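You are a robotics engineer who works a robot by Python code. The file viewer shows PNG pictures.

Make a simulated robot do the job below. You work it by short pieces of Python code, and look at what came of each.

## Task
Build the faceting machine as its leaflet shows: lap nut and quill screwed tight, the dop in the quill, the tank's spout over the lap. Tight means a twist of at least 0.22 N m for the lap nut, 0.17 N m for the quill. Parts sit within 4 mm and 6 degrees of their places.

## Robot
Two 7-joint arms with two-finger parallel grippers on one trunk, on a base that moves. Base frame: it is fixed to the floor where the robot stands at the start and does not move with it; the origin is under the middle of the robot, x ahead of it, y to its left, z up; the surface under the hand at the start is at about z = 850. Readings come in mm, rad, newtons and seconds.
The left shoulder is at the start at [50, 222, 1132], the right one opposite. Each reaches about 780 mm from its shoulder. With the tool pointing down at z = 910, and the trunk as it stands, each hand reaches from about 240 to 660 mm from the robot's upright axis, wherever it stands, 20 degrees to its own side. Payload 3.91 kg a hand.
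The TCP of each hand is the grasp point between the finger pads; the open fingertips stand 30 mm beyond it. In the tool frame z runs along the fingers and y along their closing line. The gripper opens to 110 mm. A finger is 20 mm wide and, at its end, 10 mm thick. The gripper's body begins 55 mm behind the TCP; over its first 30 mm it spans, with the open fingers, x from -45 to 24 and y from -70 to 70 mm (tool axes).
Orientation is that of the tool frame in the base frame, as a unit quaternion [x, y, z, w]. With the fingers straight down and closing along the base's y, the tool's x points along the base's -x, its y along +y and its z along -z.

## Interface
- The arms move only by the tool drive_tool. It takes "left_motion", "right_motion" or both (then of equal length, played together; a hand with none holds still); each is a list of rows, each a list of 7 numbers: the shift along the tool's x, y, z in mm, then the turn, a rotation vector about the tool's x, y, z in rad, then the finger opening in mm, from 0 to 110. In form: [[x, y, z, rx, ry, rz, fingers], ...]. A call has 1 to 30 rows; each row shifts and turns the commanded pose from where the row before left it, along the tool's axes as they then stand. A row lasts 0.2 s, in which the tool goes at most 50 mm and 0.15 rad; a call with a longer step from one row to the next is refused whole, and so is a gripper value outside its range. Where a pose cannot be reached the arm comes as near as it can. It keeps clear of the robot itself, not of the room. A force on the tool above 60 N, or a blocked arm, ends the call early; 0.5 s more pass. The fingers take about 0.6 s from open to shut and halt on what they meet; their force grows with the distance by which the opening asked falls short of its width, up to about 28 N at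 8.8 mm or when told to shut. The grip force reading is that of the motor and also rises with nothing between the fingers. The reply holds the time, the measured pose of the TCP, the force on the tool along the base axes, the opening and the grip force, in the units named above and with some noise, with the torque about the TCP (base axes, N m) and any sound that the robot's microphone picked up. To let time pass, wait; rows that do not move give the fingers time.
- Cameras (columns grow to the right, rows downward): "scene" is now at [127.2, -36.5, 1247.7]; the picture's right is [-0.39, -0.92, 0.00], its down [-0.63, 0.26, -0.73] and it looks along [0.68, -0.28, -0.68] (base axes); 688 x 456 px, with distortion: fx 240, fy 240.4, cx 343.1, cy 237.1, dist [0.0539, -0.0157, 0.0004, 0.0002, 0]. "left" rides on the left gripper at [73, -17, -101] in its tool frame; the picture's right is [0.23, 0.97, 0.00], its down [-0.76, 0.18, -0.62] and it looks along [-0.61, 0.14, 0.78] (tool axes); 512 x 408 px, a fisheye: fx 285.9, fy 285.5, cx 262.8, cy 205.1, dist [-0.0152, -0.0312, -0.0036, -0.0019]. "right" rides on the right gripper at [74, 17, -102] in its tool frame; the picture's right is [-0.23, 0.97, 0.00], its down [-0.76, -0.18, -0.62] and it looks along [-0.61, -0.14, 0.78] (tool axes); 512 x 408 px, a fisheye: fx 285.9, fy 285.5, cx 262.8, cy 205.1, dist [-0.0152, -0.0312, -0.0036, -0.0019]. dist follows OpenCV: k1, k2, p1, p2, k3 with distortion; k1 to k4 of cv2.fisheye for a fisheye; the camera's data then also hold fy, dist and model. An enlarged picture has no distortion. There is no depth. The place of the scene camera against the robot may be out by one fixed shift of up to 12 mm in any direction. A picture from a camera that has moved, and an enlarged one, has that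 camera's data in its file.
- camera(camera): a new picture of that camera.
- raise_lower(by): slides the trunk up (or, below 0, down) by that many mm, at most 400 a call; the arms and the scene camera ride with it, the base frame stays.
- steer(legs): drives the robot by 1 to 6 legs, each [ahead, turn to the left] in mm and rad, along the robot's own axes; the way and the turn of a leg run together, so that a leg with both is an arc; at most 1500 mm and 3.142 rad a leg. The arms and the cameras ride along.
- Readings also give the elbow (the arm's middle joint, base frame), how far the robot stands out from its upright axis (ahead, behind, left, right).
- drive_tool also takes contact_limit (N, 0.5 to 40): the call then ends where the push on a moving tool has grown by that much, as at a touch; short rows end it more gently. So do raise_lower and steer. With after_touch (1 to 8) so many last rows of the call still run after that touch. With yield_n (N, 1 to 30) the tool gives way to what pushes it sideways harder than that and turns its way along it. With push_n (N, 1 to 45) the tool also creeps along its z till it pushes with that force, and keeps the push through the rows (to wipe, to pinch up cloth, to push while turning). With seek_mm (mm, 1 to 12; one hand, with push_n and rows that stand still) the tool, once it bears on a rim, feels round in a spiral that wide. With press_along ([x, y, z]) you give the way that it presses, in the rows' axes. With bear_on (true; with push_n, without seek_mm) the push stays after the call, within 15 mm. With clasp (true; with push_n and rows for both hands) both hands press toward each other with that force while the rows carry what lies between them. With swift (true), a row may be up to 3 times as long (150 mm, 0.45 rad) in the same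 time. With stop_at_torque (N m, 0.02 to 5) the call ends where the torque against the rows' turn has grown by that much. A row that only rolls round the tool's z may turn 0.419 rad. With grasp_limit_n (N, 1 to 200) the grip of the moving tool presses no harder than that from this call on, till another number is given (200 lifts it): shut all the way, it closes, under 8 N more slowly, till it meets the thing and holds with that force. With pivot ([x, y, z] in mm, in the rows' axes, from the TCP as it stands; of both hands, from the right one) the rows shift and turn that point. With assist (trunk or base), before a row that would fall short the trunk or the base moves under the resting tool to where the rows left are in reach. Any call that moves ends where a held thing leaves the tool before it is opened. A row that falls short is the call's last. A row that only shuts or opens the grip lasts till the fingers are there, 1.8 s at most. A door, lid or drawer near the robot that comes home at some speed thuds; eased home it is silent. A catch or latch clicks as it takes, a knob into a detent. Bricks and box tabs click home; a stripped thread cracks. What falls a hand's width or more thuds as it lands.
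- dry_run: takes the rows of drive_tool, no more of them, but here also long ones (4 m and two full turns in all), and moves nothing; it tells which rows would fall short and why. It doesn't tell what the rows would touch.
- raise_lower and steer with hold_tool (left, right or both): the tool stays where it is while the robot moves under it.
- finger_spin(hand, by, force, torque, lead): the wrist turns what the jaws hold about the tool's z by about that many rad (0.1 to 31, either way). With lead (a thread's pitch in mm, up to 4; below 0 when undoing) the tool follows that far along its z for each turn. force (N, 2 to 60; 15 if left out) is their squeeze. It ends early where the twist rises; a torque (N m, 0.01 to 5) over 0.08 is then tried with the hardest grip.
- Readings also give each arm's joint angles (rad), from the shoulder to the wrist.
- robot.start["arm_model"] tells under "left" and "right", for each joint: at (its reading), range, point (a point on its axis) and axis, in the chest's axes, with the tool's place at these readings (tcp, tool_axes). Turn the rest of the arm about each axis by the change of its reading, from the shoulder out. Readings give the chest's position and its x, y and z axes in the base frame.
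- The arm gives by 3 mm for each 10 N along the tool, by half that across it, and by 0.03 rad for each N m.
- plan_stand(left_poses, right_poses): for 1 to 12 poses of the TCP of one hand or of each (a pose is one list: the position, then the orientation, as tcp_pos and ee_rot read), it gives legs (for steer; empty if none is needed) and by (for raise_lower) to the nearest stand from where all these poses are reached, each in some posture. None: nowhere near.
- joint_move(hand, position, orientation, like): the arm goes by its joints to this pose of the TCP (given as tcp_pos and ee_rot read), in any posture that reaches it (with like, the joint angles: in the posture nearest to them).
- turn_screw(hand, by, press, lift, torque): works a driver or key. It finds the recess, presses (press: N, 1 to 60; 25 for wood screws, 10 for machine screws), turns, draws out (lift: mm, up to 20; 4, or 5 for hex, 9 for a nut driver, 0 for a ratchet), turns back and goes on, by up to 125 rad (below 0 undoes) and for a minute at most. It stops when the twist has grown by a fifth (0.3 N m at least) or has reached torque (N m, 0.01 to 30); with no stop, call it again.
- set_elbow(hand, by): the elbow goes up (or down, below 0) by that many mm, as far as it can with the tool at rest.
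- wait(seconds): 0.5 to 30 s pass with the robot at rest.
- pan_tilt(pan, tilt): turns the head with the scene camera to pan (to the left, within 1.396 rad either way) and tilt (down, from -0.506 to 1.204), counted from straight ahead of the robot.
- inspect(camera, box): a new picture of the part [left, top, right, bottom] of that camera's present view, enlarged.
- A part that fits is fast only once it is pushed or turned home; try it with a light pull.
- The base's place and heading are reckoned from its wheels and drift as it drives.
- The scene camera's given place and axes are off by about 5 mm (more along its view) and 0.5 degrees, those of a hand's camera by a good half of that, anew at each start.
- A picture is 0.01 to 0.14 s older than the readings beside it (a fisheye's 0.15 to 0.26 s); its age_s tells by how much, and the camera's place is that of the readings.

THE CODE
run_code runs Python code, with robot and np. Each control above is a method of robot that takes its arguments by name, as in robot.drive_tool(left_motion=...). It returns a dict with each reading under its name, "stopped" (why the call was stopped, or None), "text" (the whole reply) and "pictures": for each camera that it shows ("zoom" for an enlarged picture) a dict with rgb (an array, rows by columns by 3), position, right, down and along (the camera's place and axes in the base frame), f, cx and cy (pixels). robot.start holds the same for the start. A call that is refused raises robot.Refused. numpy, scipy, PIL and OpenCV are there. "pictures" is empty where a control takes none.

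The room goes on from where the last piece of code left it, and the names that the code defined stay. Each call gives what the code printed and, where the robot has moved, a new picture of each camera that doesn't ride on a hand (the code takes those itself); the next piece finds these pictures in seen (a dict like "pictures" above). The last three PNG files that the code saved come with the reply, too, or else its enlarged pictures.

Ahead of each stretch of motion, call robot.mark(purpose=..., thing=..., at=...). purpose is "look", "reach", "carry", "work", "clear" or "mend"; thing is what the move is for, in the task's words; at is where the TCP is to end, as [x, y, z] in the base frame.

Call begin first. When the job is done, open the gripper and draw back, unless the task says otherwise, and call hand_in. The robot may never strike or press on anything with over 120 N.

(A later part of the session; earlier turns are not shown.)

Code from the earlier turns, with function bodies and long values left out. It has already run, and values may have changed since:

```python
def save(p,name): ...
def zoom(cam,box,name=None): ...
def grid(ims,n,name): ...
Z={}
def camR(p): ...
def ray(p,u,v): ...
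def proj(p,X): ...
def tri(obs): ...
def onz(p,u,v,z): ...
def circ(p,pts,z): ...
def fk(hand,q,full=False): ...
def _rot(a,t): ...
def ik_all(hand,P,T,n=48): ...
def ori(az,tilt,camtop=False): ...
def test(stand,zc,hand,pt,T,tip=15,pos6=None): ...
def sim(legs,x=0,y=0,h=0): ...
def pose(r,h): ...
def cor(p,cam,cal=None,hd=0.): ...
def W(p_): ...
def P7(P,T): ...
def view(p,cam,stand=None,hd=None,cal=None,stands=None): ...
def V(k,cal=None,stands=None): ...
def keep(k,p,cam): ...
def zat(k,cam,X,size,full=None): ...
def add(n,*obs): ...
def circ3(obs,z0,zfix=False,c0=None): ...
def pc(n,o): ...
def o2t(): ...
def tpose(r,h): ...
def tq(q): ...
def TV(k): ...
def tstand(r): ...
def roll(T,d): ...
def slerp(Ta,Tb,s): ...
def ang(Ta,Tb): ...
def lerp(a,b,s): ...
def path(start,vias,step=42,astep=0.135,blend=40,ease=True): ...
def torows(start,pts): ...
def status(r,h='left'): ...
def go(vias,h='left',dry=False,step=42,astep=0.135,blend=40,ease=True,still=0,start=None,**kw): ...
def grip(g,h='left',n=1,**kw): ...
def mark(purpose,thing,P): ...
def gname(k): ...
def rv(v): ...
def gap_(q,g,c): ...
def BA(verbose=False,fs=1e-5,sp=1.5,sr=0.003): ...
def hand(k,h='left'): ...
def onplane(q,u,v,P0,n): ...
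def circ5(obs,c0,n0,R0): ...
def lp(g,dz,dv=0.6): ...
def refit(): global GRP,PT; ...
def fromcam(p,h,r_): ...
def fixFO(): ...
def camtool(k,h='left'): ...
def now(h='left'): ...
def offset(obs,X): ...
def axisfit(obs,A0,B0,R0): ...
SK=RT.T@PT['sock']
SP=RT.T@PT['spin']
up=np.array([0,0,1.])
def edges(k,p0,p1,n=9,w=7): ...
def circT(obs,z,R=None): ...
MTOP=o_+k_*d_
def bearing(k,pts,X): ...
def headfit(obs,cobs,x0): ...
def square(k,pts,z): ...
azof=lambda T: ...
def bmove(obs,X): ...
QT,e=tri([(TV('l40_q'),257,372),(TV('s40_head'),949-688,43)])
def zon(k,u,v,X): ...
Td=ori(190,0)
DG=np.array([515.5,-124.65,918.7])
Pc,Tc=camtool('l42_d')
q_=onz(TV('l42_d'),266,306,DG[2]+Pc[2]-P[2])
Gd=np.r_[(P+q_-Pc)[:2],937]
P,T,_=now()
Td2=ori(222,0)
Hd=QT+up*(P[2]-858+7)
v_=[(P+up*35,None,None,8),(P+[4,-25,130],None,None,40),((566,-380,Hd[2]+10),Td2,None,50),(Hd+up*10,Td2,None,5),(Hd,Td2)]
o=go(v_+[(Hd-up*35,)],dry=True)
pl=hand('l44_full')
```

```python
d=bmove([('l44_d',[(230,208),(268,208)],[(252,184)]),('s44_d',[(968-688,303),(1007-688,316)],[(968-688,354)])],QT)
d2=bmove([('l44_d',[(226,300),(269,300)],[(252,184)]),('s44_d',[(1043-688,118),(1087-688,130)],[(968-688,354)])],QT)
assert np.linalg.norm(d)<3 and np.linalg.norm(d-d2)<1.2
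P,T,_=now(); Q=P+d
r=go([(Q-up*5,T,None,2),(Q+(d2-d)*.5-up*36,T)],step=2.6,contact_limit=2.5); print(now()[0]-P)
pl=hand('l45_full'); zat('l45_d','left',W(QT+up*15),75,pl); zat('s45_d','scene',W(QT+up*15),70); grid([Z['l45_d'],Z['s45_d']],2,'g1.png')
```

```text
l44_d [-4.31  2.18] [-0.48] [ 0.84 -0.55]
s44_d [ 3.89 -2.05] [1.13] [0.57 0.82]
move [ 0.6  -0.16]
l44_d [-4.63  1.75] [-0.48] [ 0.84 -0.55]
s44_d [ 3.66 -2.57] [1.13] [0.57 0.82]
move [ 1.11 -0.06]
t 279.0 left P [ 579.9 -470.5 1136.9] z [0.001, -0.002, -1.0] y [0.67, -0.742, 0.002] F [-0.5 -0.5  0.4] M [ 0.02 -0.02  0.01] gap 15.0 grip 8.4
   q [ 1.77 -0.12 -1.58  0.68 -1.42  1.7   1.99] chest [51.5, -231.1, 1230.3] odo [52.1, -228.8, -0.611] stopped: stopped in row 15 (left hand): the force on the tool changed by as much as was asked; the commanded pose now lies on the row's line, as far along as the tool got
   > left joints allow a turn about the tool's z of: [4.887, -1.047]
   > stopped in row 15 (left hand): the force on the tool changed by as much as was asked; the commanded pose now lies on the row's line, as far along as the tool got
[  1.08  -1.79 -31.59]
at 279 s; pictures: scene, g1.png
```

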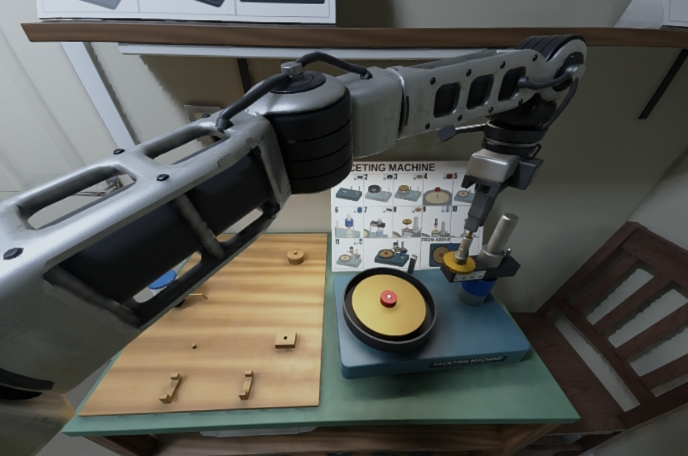

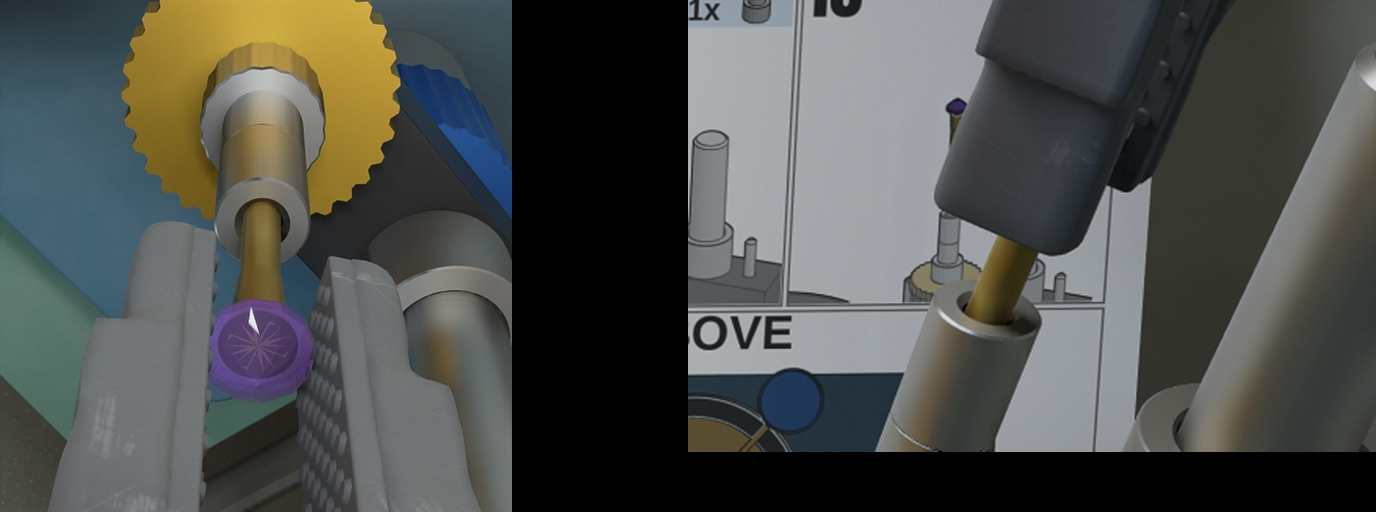

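```python
print('post',square('l32_post',[(234.5,306.5),(293,309.5),(303.5,369.5),(246,366)],971.8),square('l32_post',[(239,314),(286,317),(295,365),(248,362)],973.6))
PO,e=tri([(TV('l32_post'),267,339.5),(TV('s39_nut'),1097-688,65),(TV('r3_spin'),196,437),(TV('l7_far'),808-512,220)]); print(PO,e,np.degrees(np.arctan2(*(SP-PO)[[1,0]])))
for k,pts in (('s_tank',[(980-688,846-452),(1059-688,836-452)]),('s1_tank',[(297,882-452),(367,880-452)]),('s3_col',[(1087-688,613-452),(1135-688,613-452),(1156-688,586-452)]),('s1_col',[(240,68),(313,66)]),('s_col',[(257,55),(331,45)])):
    g=[onz(TV(k),u,v,858) for u,v in pts]; print(k,g,[np.degrees(np.arctan2(*(b-a)[[1,0]])).round(1) for a,b in zip(g,g[1:])])
print('lid',circ5({'l23_tank':[(690-512,245),(885-512,252),(778-512,189),(800-512,307)],'s1_tank':[(130,548-452),(320,530-452),(235,485-452),(215,594-452)],'l_tank':[(827-512,802-512),(953-512,805-512),(890-512,851-512),(890-512,757-512)]},[619,149,950],up,25))
save(Z['l34_tank'],'g1.png'); a=zat('s45_leaf','scene',W((755,-520,915)),120); save(a,'g2.png')
```

```text
post (array([ 651.27, -412.24,  971.8 ]), np.float64(-37.42815932885385), array([12.05, 12.11, 12.26, 11.98])) (array([ 651.31, -412.52,  973.6 ]), np.float64(-37.58985103840235), array([9.61, 9.62, 9.9 , 9.61]))
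[ 652.29 -412.02  973.03] [0.93 0.95 1.27 1.15] 142.83768744718932
s_tank [array([610.63, 161.22, 858.  ]), array([609.99, 139.12, 858.  ])] [np.float64(-91.7)]
s1_tank [array([609.16, 161.17, 858.  ]), array([608.39, 138.96, 858.  ])] [np.float64(-92.0)]
s3_col [array([611.05, 162.91, 858.  ]), array([610.56, 138.83, 858.  ]), array([629.4 , 138.47, 858.  ])] [np.float64(-91.2), np.float64(-1.1)]
s1_col [array([609.77, 160.98, 858.  ]), array([608.98, 139.21, 858.  ])] [np.float64(-92.1)]
s_col [array([610.  , 161.62, 858.  ]), array([609.67, 139.42, 858.  ])] [np.float64(-90.9)]
lid (array([620.56, 148.81, 949.08]), array([ 0.01, -0.02,  1.  ]), np.float64(51.1506462921832), np.float64(0.9849816955254621))
at 279 s; pictures: g1.png, g2.png
```

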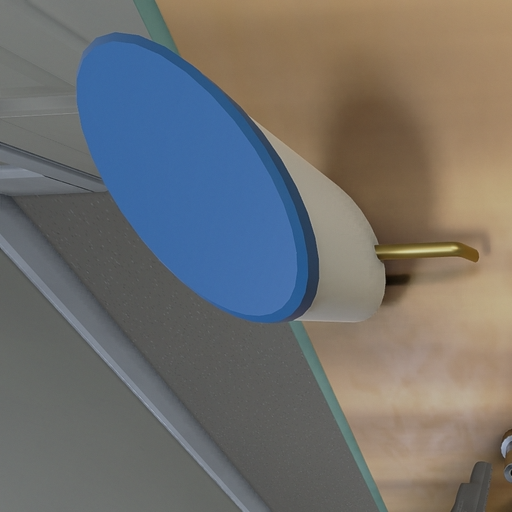

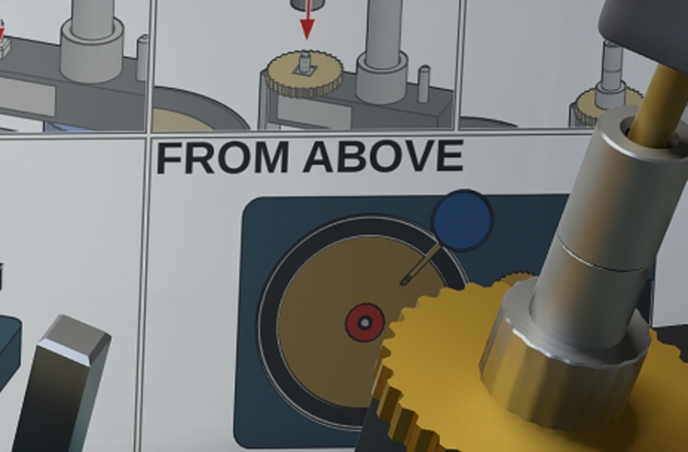

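```python
P,T,_=now(); Tt=ori(225,0); TK=np.array([620.3,149,949.5]); Gt=TK+up*6
v_=[(P+up*34,None,None,12),((585,-330,1160),None,45,90),(Gt+up*100,Tt,72,45),(Gt+up*40,Tt,72)]
o=go(v_+[(Gt,)],dry=True); assert 'fall short' not in o['text']
mark('clear','dop',P+up*34); grip(32)
mark('reach','tank',Gt)
r=go(v_)
pl=hand('l46_full'); zat('l46_t','left',W(TK+[0,-15,-25]),130,pl); zat('s46_d','scene',W(QT+[0,-20,0]),130)
grid([Z['l46_t'],Z['s46_d']],2,'g1.png'); print(proj(TV('l46_t'),TK))
```

```text
20 rows: every row is in reach
t 279.3 left P [ 579.7 -470.7 1136.8] z [0.001, -0.002, -1.0] y [0.67, -0.742, 0.002] F [-0.4 -0.2  0.4] M [ 0.01 -0.05 -0.03] gap 31.8 grip 0.0
   q [ 1.77 -0.12 -1.58  0.68 -1.42  1.7   1.99] chest [51.4, -231.2, 1230.3] odo [52.0, -228.8, -0.611] stopped: None
   > left joints allow a turn about the tool's z of: [4.887, -1.047]
t 283.5 left P [622.2 150.3 996.3] z [0.003, 0.004, -1.0] y [0.706, -0.708, -0.001] F [-0.   0.6 -0.5] M [-0.01 -0.02  0.03] gap 71.6 grip 0.0
   q [ 1.49  1.68 -1.63  1.63 -1.58  1.43  1.18] chest [49.8, -231.6, 1226.7] odo [52.0, -228.8, -0.611] stopped: None
   > left joints allow a turn about the tool's z of: [4.189, -1.745]
[[222.24 281.6 ]]
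at 284 s; pictures: scene, g1.png
```

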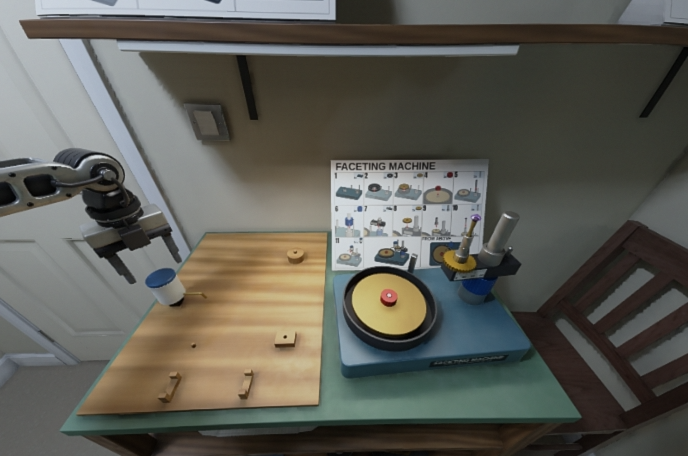

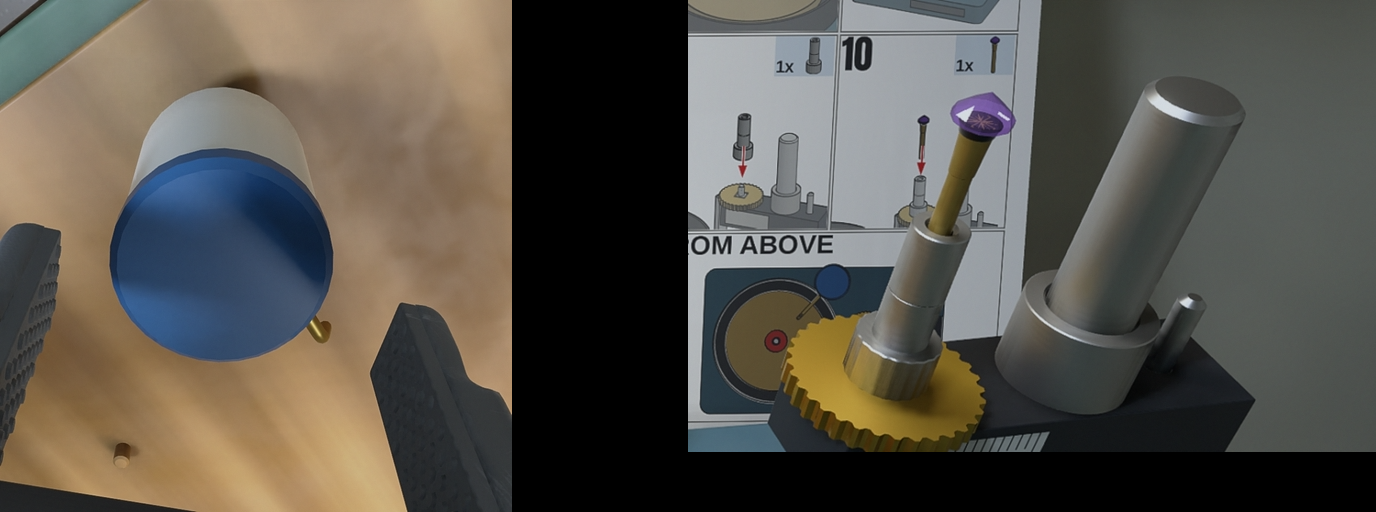

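```python
P,T,_=now(); Pc,Tc=camtool('l46_t'); print(P,Pc,circT({'l46_t':[(118,264),(326,264),(222,168),(222,360)]},949.5))
save(zat('s46_t','scene',W(TK+[0,-10,-20]),120),'g1.png')
for sx in (1,-1):
    for sy in (1,-1): print(sx,sy,proj(TV('s46_t'),P+T@np.array([9.76*sx,sy*36.7,30])))
print(proj(TV('s46_t'),TK))
```

```text
[622.27 150.44 996.26] [622.34 150.62 996.21] (array([621.53, 151.01, 949.5 ]), np.float64(49.47481541035874), np.float64(0.1528416059293707))
1 1 [[401.51  38.81]]
1 -1 [[ 86.4  180.93]]
-1 1 [[426.94  73.34]]
-1 -1 [[107.29 221.42]]
[[292.   175.92]]
at 284 s; pictures: g1.png
```

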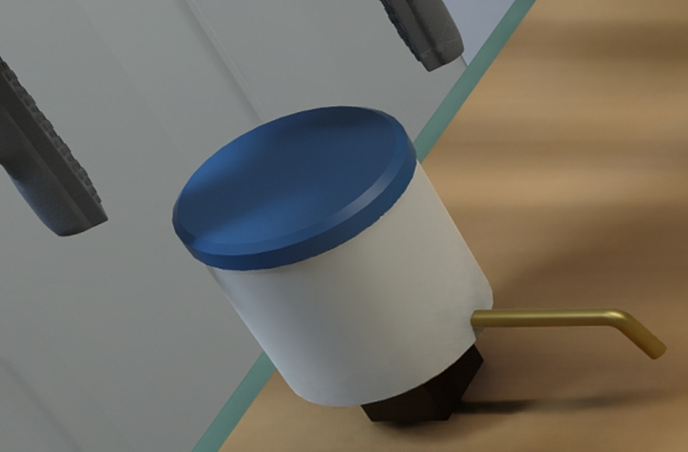

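```python
Gt=np.array([621.3,150.5,955.5]); r=go([(Gt,Tt)],step=16); r=grip(0,grasp_limit_n=20); assert 49<r['left_finger_gap']<57
P,T,_=now(); zat('s47_t','scene',W(TK+[0,-10,-50]),120); Tt2=ori(225-127.2,0); PO=np.array([651.8,-412.3,973.4]); Ht=PO+up*(P[2]-858+9)
v_=[(P+up*45,None,None,10),(P+[8,-40,125],ori(210,0),None,50),((662,-340,Ht[2]+14),Tt2,None,40),(Ht+up*14,Tt2,None,7),(Ht,Tt2)]
o=go(v_+[(Ht-up*35,)],dry=True); assert 'fall short' not in o['text']
mark('carry','tank',Ht-up*30)
r=go(v_,step=32)
pl=hand('l48_full'); zat('l48_t','left',W(PO+up*30),120,pl); zat('s48_t','scene',W(PO+[-10,15,15]),90); grid([Z['l48_t'],Z['s48_t']],2,'g1.png'); print(now()[0]-Ht)
grid([zat('r48_t','right',W(PO),130),Z['s47_t']],2,'g2.png')
```

```text
t 284.9 left P [623.1 150.2 955.3] z [0.003, 0.004, -1.0] y [0.706, -0.708, -0.001] F [-0.3 -0.5  1.1] M [ 0.01  0.01 -0.01] gap 71.6 grip 0.1
   q [ 1.43  1.64 -1.73  1.6  -1.57  1.27  1.18] chest [49.1, -231.0, 1233.8] odo [52.0, -228.8, -0.611] stopped: None
   > left joints allow a turn about the tool's z of: [4.189, -1.745]
t 285.9 left P [623.1 150.4 955.4] z [-0.004, -0.005, -1.0] y [0.705, -0.709, 0.0] F [-0.   0.7  0.2] M [ 0.01 -0.03 -0.03] gap 52.8 grip 18.6
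   q [ 1.43  1.64 -1.73  1.59 -1.56  1.27  1.18] chest [49.1, -230.9, 1233.8] odo [52.1, -228.8, -0.611] stopped: None
   > left joints allow a turn about the tool's z of: [4.189, -1.745]
23 rows: every row is in reach
t 291.1 left P [ 651.  -413.  1077.2] z [0.001, 0.004, -1.0] y [-0.99, -0.14, -0.001] F [-0.3  0.  -1.2] M [-0.01 -0.   -0.01] gap 52.8 grip 18.8
   q [ 1.62  0.03 -1.52  0.67 -1.58  1.65 -0.35] chest [51.0, -230.9, 1230.2] odo [52.1, -228.8, -0.611] stopped: None
   > left joints allow a turn about the tool's z of: [2.618, -3.316]
[-1.06 -0.26 -2.28]
at 291 s; pictures: scene, g1.png, g2.png
```

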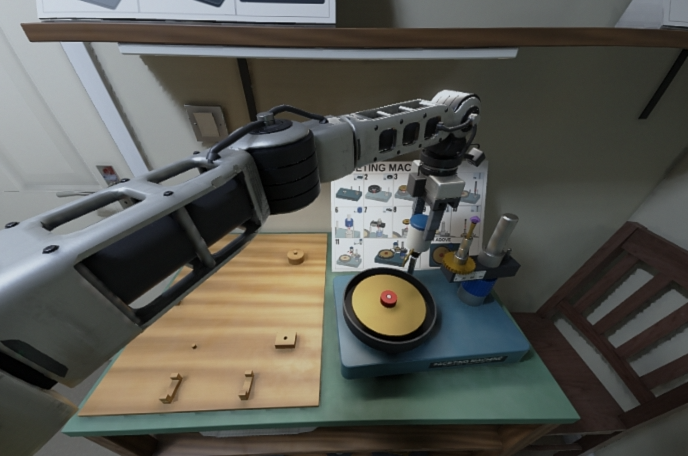

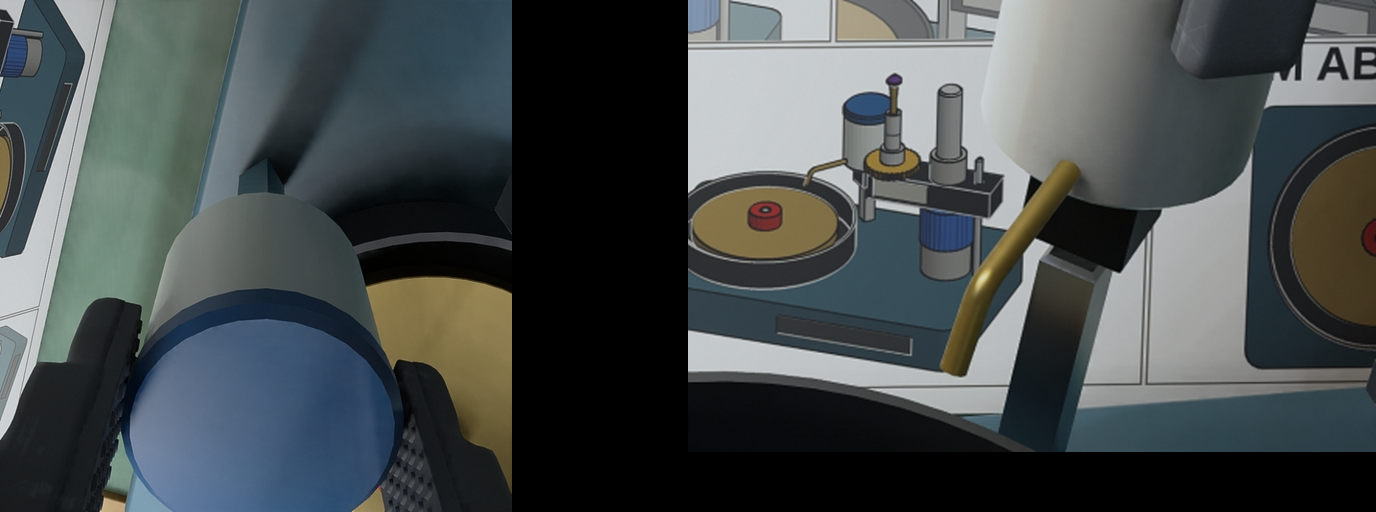

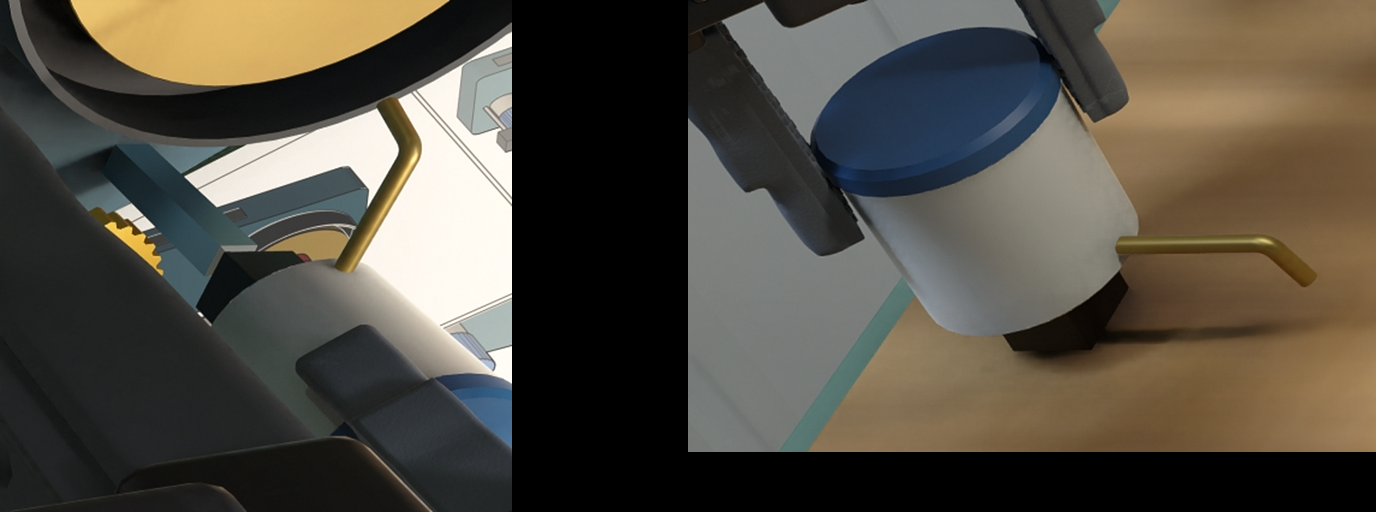

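```python
d=bmove([('l48_t',edges('l48_t',(163,268),(150,320),3,5)+edges('l48_t',(359,265),(376,332),3,5),[(238,180),(283,178)]),('s48_t',edges('s48_t',(998-688,10),(982-688,92),3,5)+edges('s48_t',(1273-688,82),(1256-688,145),3,5),[(1040-688,260),(1111-688,272)]),('r48_t',[(196,305),(295,251)],[(208,275),(256,247)])],PO)
g=[onz(TV('r48_t'),u,v,980) for u,v in ((196,305),(221,251),(295,251))]; print([np.degrees(np.arctan2(*(b-a)[[1,0]])).round(1) for a,b in zip(g,g[1:])])
tip,e=tri([(TV('r48_t'),386,102),(TV('s48_t'),953-688,372)]); root,e2=tri([(TV('r48_t'),344,267),(TV('s48_t'),1070-688,168)]); sa=np.degrees(np.arctan2(*(tip-root)[[1,0]])); print(tip,root,sa)
assert np.linalg.norm(d)<4 and abs(sa-142.5)<3
P,T,_=now(); Q=P+d; T2=_rot(2,np.radians((142.5-sa)*.6))@T
r=go([(Q-up*4,T2,None,2),(Q-up*35,T2)],step=2.8,contact_limit=4); print(now()[0]-P)
zat('s49_t','scene',W(PO+[-10,15,0]),90); grid([zat('r49_t','right',W(PO),130),Z['s49_t']],2,'g1.png')
```

```text
l48_t [-25.18 -25.15 -25.12  27.02  26.97  27.09] [-7.98  8.24] [-0.94 -0.34]
s48_t [ 25.4   25.49  25.43 -26.52 -26.54 -26.48] [ 7.22 -6.94] [0.39 0.92]
r48_t [-14.37  15.98] [-5.82  9.45] [-0.25  0.97]
move [0.33 0.91]
[np.float64(145.6), np.float64(51.8)]
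[ 592.43 -369.15  996.88] [ 628.83 -396.91 1013.79] 142.66346475968794
t 294.7 left P [ 651.9 -411.9 1047.4] z [-0.0, 0.003, -1.0] y [-0.99, -0.14, 0.0] F [-0.2 -0.   0.1] M [-0.04  0.06  0.  ] gap 52.8 grip 18.8
   q [ 1.57  0.04 -1.54  0.69 -1.6   1.59 -0.34] chest [50.8, -231.0, 1230.1] odo [52.1, -228.8, -0.611] stopped: stopped in row 15 (left hand): the force on the tool changed by as much as was asked; the commanded pose now lies on the row's line, as far along as the tool got
   > left joints allow a turn about the tool's z of: [2.618, -3.316]
   > stopped in row 15 (left hand): the force on the tool changed by as much as was asked; the commanded pose now lies on the row's line, as far along as the tool got
[  0.69   0.9  -29.79]
at 295 s; pictures: scene, g1.png
```

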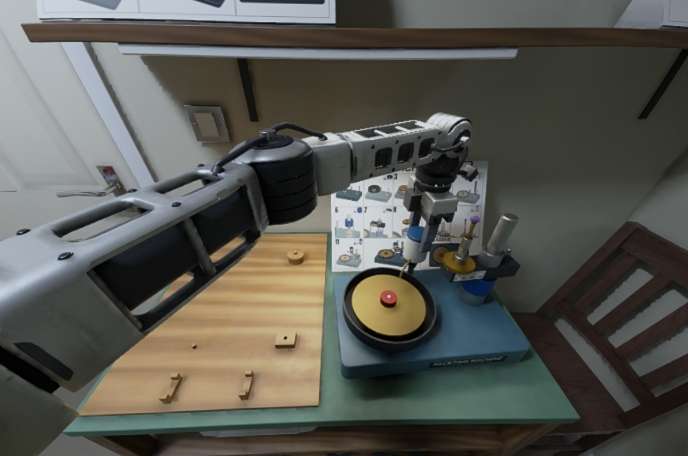

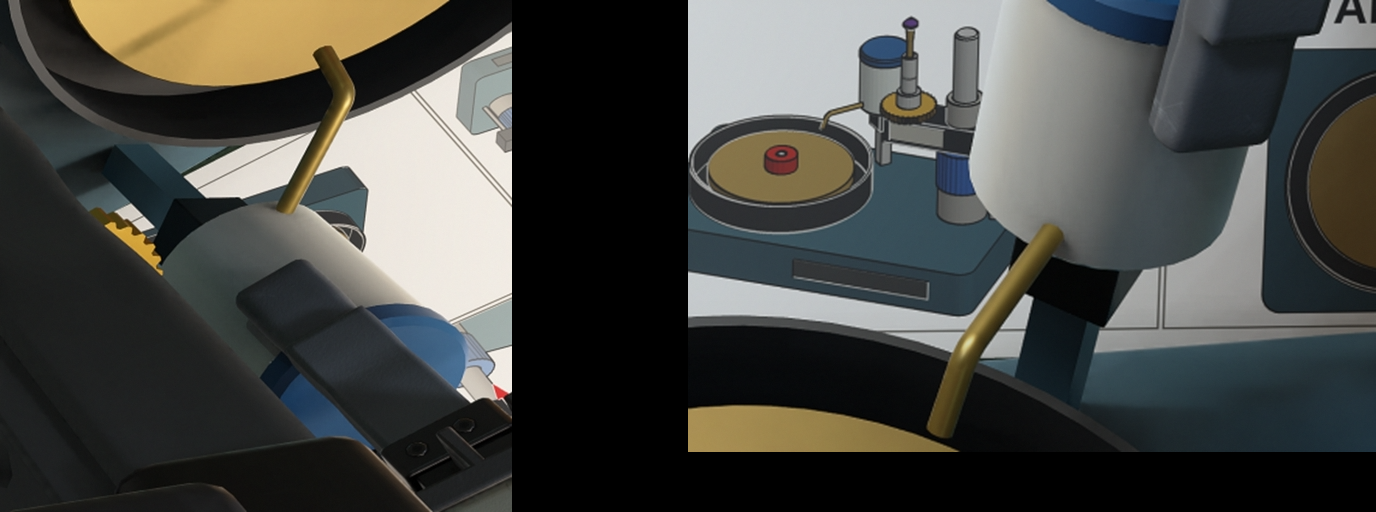

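```python
P,T,_=now(); E=np.array([560,-60,1130.])
v_=[(P+up*62,None,None,18),(E,None,110)]
o=go(v_,dry=True); assert 'fall short' not in o['text']
mark('clear','tank',E); grip(68); r=go(v_)
save(zat('s50_all','scene',W((590,-440,1000)),290),'g1.png'); zat('s50_head','scene',W(SK+[-5,25,100]),170); zat('s50_t','scene',W(PO+[-30,25,5]),150); grid([Z['s50_head'],Z['s50_t']],2,'g2.png'); save(zat('r50','right',W((600,-380,960)),230),'g3.png')
print(proj(TV('s50_head'),[[577.4,-470.7,1082.6],[577.4,-470.7,1118.5],MTOP,[590.5,-565.7,1045.8]]),proj(TV('s50_t'),[[651.8,-412.3,1041],SP]))
```

```text
13 rows: every row is in reach
t 295.3 left P [ 653.8 -412.1 1046.1] z [0.001, 0.002, -1.0] y [-0.991, -0.131, -0.001] F [-0.1  0.8  0.4] M [0. 0. 0.] gap 68.0 grip 0.1
   q [ 1.57  0.05 -1.54  0.69 -1.6   1.59 -0.35] chest [50.9, -230.9, 1230.2] odo [52.1, -228.8, -0.611] stopped: None
   > left joints allow a turn about the tool's z of: [2.618, -3.316]
t 298.3 left P [ 556.1  -62.1 1130.1] z [0.002, 0.003, -1.0] y [-0.991, -0.134, -0.003] F [ 0.4 -0.1 -0.3] M [-0.02  0.02  0.03] gap 109.8 grip 0.2
   q [ 1.66  1.34 -1.35  2.07 -1.41  1.83 -0.24] chest [50.8, -230.9, 1230.2] odo [52.0, -228.8, -0.611] stopped: None
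   > left joints allow a turn about the tool's z of: [2.618, -3.142]
[[268.9  151.61]
 [302.94  67.69]
 [469.1   42.79]
 [467.07 203.67]] [[426.93  23.13]
 [223.2  441.58]]
at 298 s; pictures: scene, g1.png, g2.png, g3.png
```

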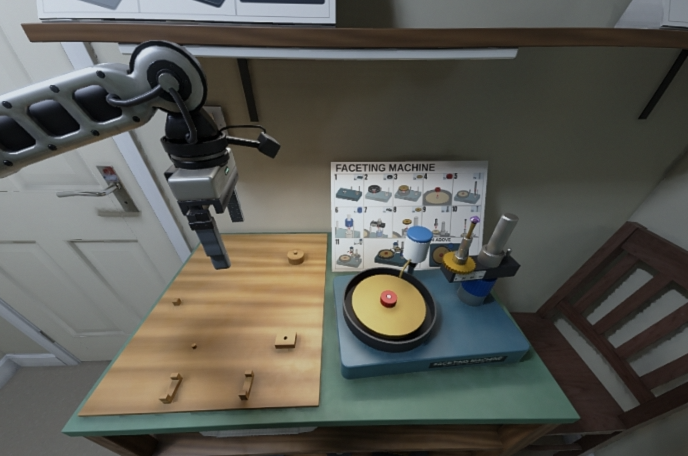

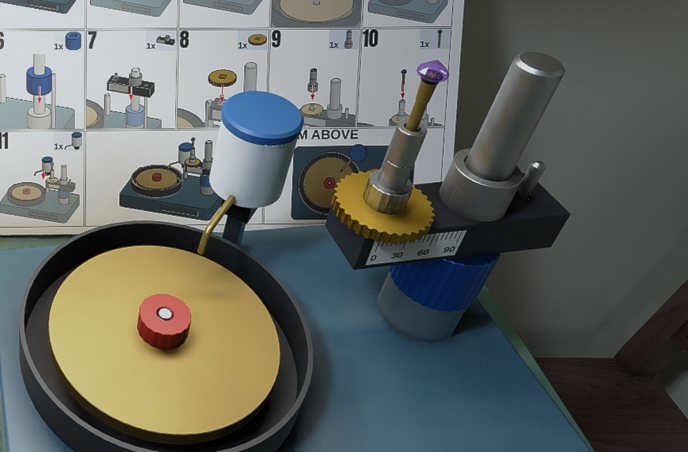

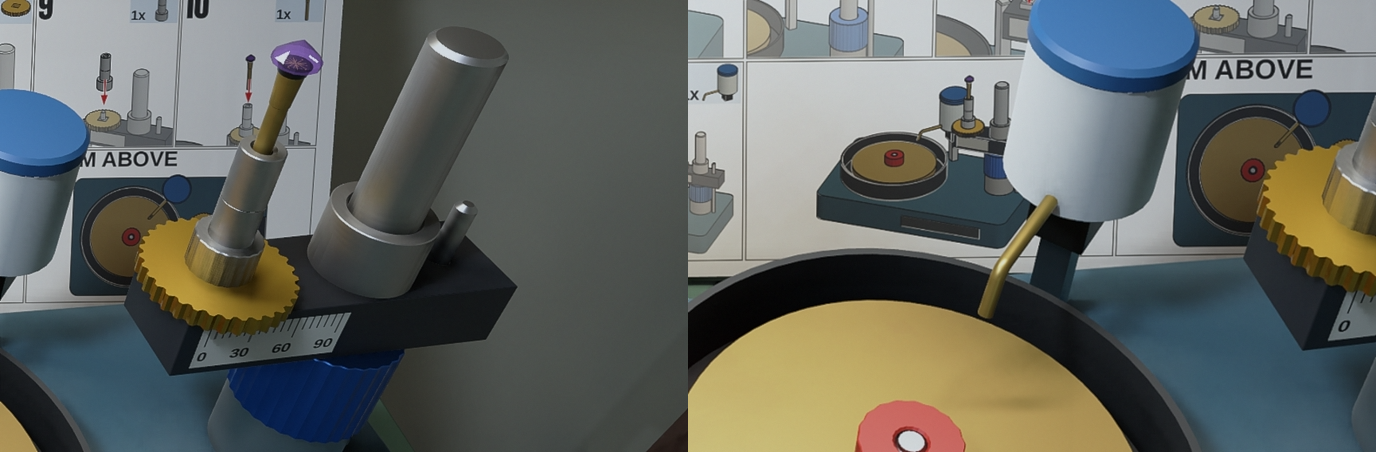

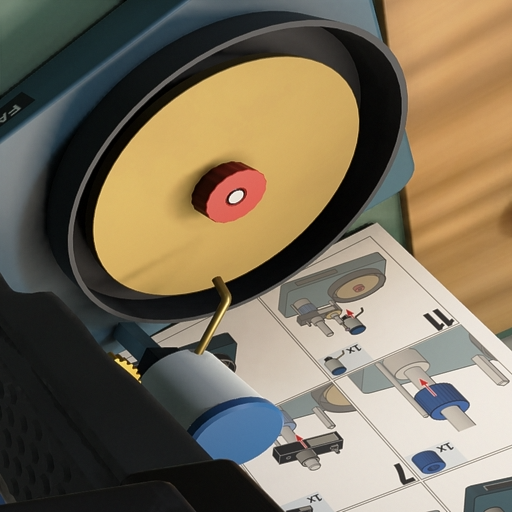

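```python
zat('s51_head','scene',W(SK+[-5,20,90]),135); save(Z['s51_head'],'g1.png')
NQ=np.array([577.4,-470.7,1080]); NR=np.array([591.2,-566,1044])
for k,q,rd_ in (('s39_head',(257,39),(558,121)),('s40_head',(261,43),(554,121)),('s46_d',(941-688,231),(1194-688,297)),('s50_head',(262,148),(468.5,204.5))): print(k,bearing(k,[q],NQ)[0],bearing(k,[rd_],NR)[0],onz(TV(k),*q,1082.3),onz(TV(k),*rd_,1045))
print('stud before',bearing('s30_head',[(895-688,178)],NQ)[0],bearing('s30_head',[(1245-688,120)],NR)[0])
headfit([('s50_head',n,u,v) for n,u,v in (('hb1',486,339),('hc1',517,287),('hb3',171,375),('hb4',123,305))],[],SK+up*45)
print('quill top at dop insertion',tri([(TV('l45_d'),261.5,219),(TV('s45_d'),986-688,309)]))
tip,e=tri([(TV('r50'),217,279),(TV('s50_t'),985-688,316)]); print('spout',tip,np.linalg.norm((tip-SP)[:2]),np.degrees(np.arctan2(*(tip-PO)[[1,0]])))
```

```text
s39_head [2.63] [-0.77] [ 580.69 -469.77 1082.3 ] [ 591.72 -567.54 1045.  ]
s40_head [0.88] [-0.55] [ 579.09 -470.8  1082.3 ] [ 591.74 -567.27 1045.  ]
s46_d [1.75] [-0.47] [ 578.04 -469.01 1082.3 ] [ 591.32 -566.76 1045.  ]
s50_head [2.49] [-0.8] [ 579.93 -469.41 1082.3 ] [ 590.93 -566.85 1045.  ]
stud before [0.34] [-0.35]
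[ 585.91 -531.87  988.71] [0.04 0.41 7.03] [ 0.   0.   0.  19.2] [-0.4  0.5  0.3 -0.6 -0.4  0.2  0.5 -0.1  0.   0.   0.   0. ]
quill top at dop insertion (array([ 579.98, -469.92, 1082.16]), array([0.02, 0.02]))
spout [ 592.22 -367.99  966.58] 45.07235746571313 143.36261954262085
at 298 s; pictures: g1.png
```

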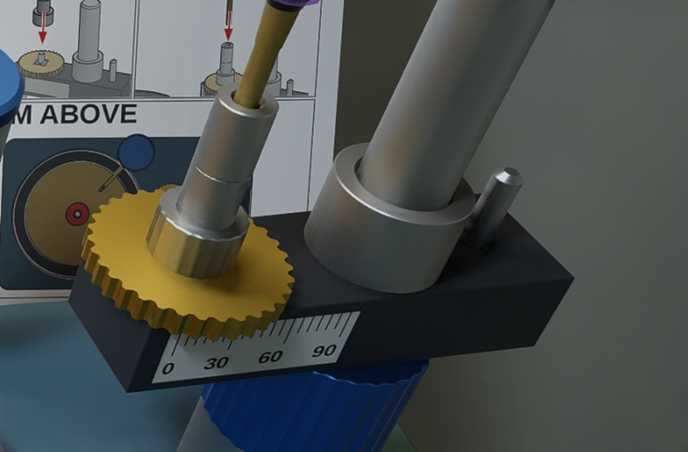

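Request:
hand_in()

```text
Handed in.
```

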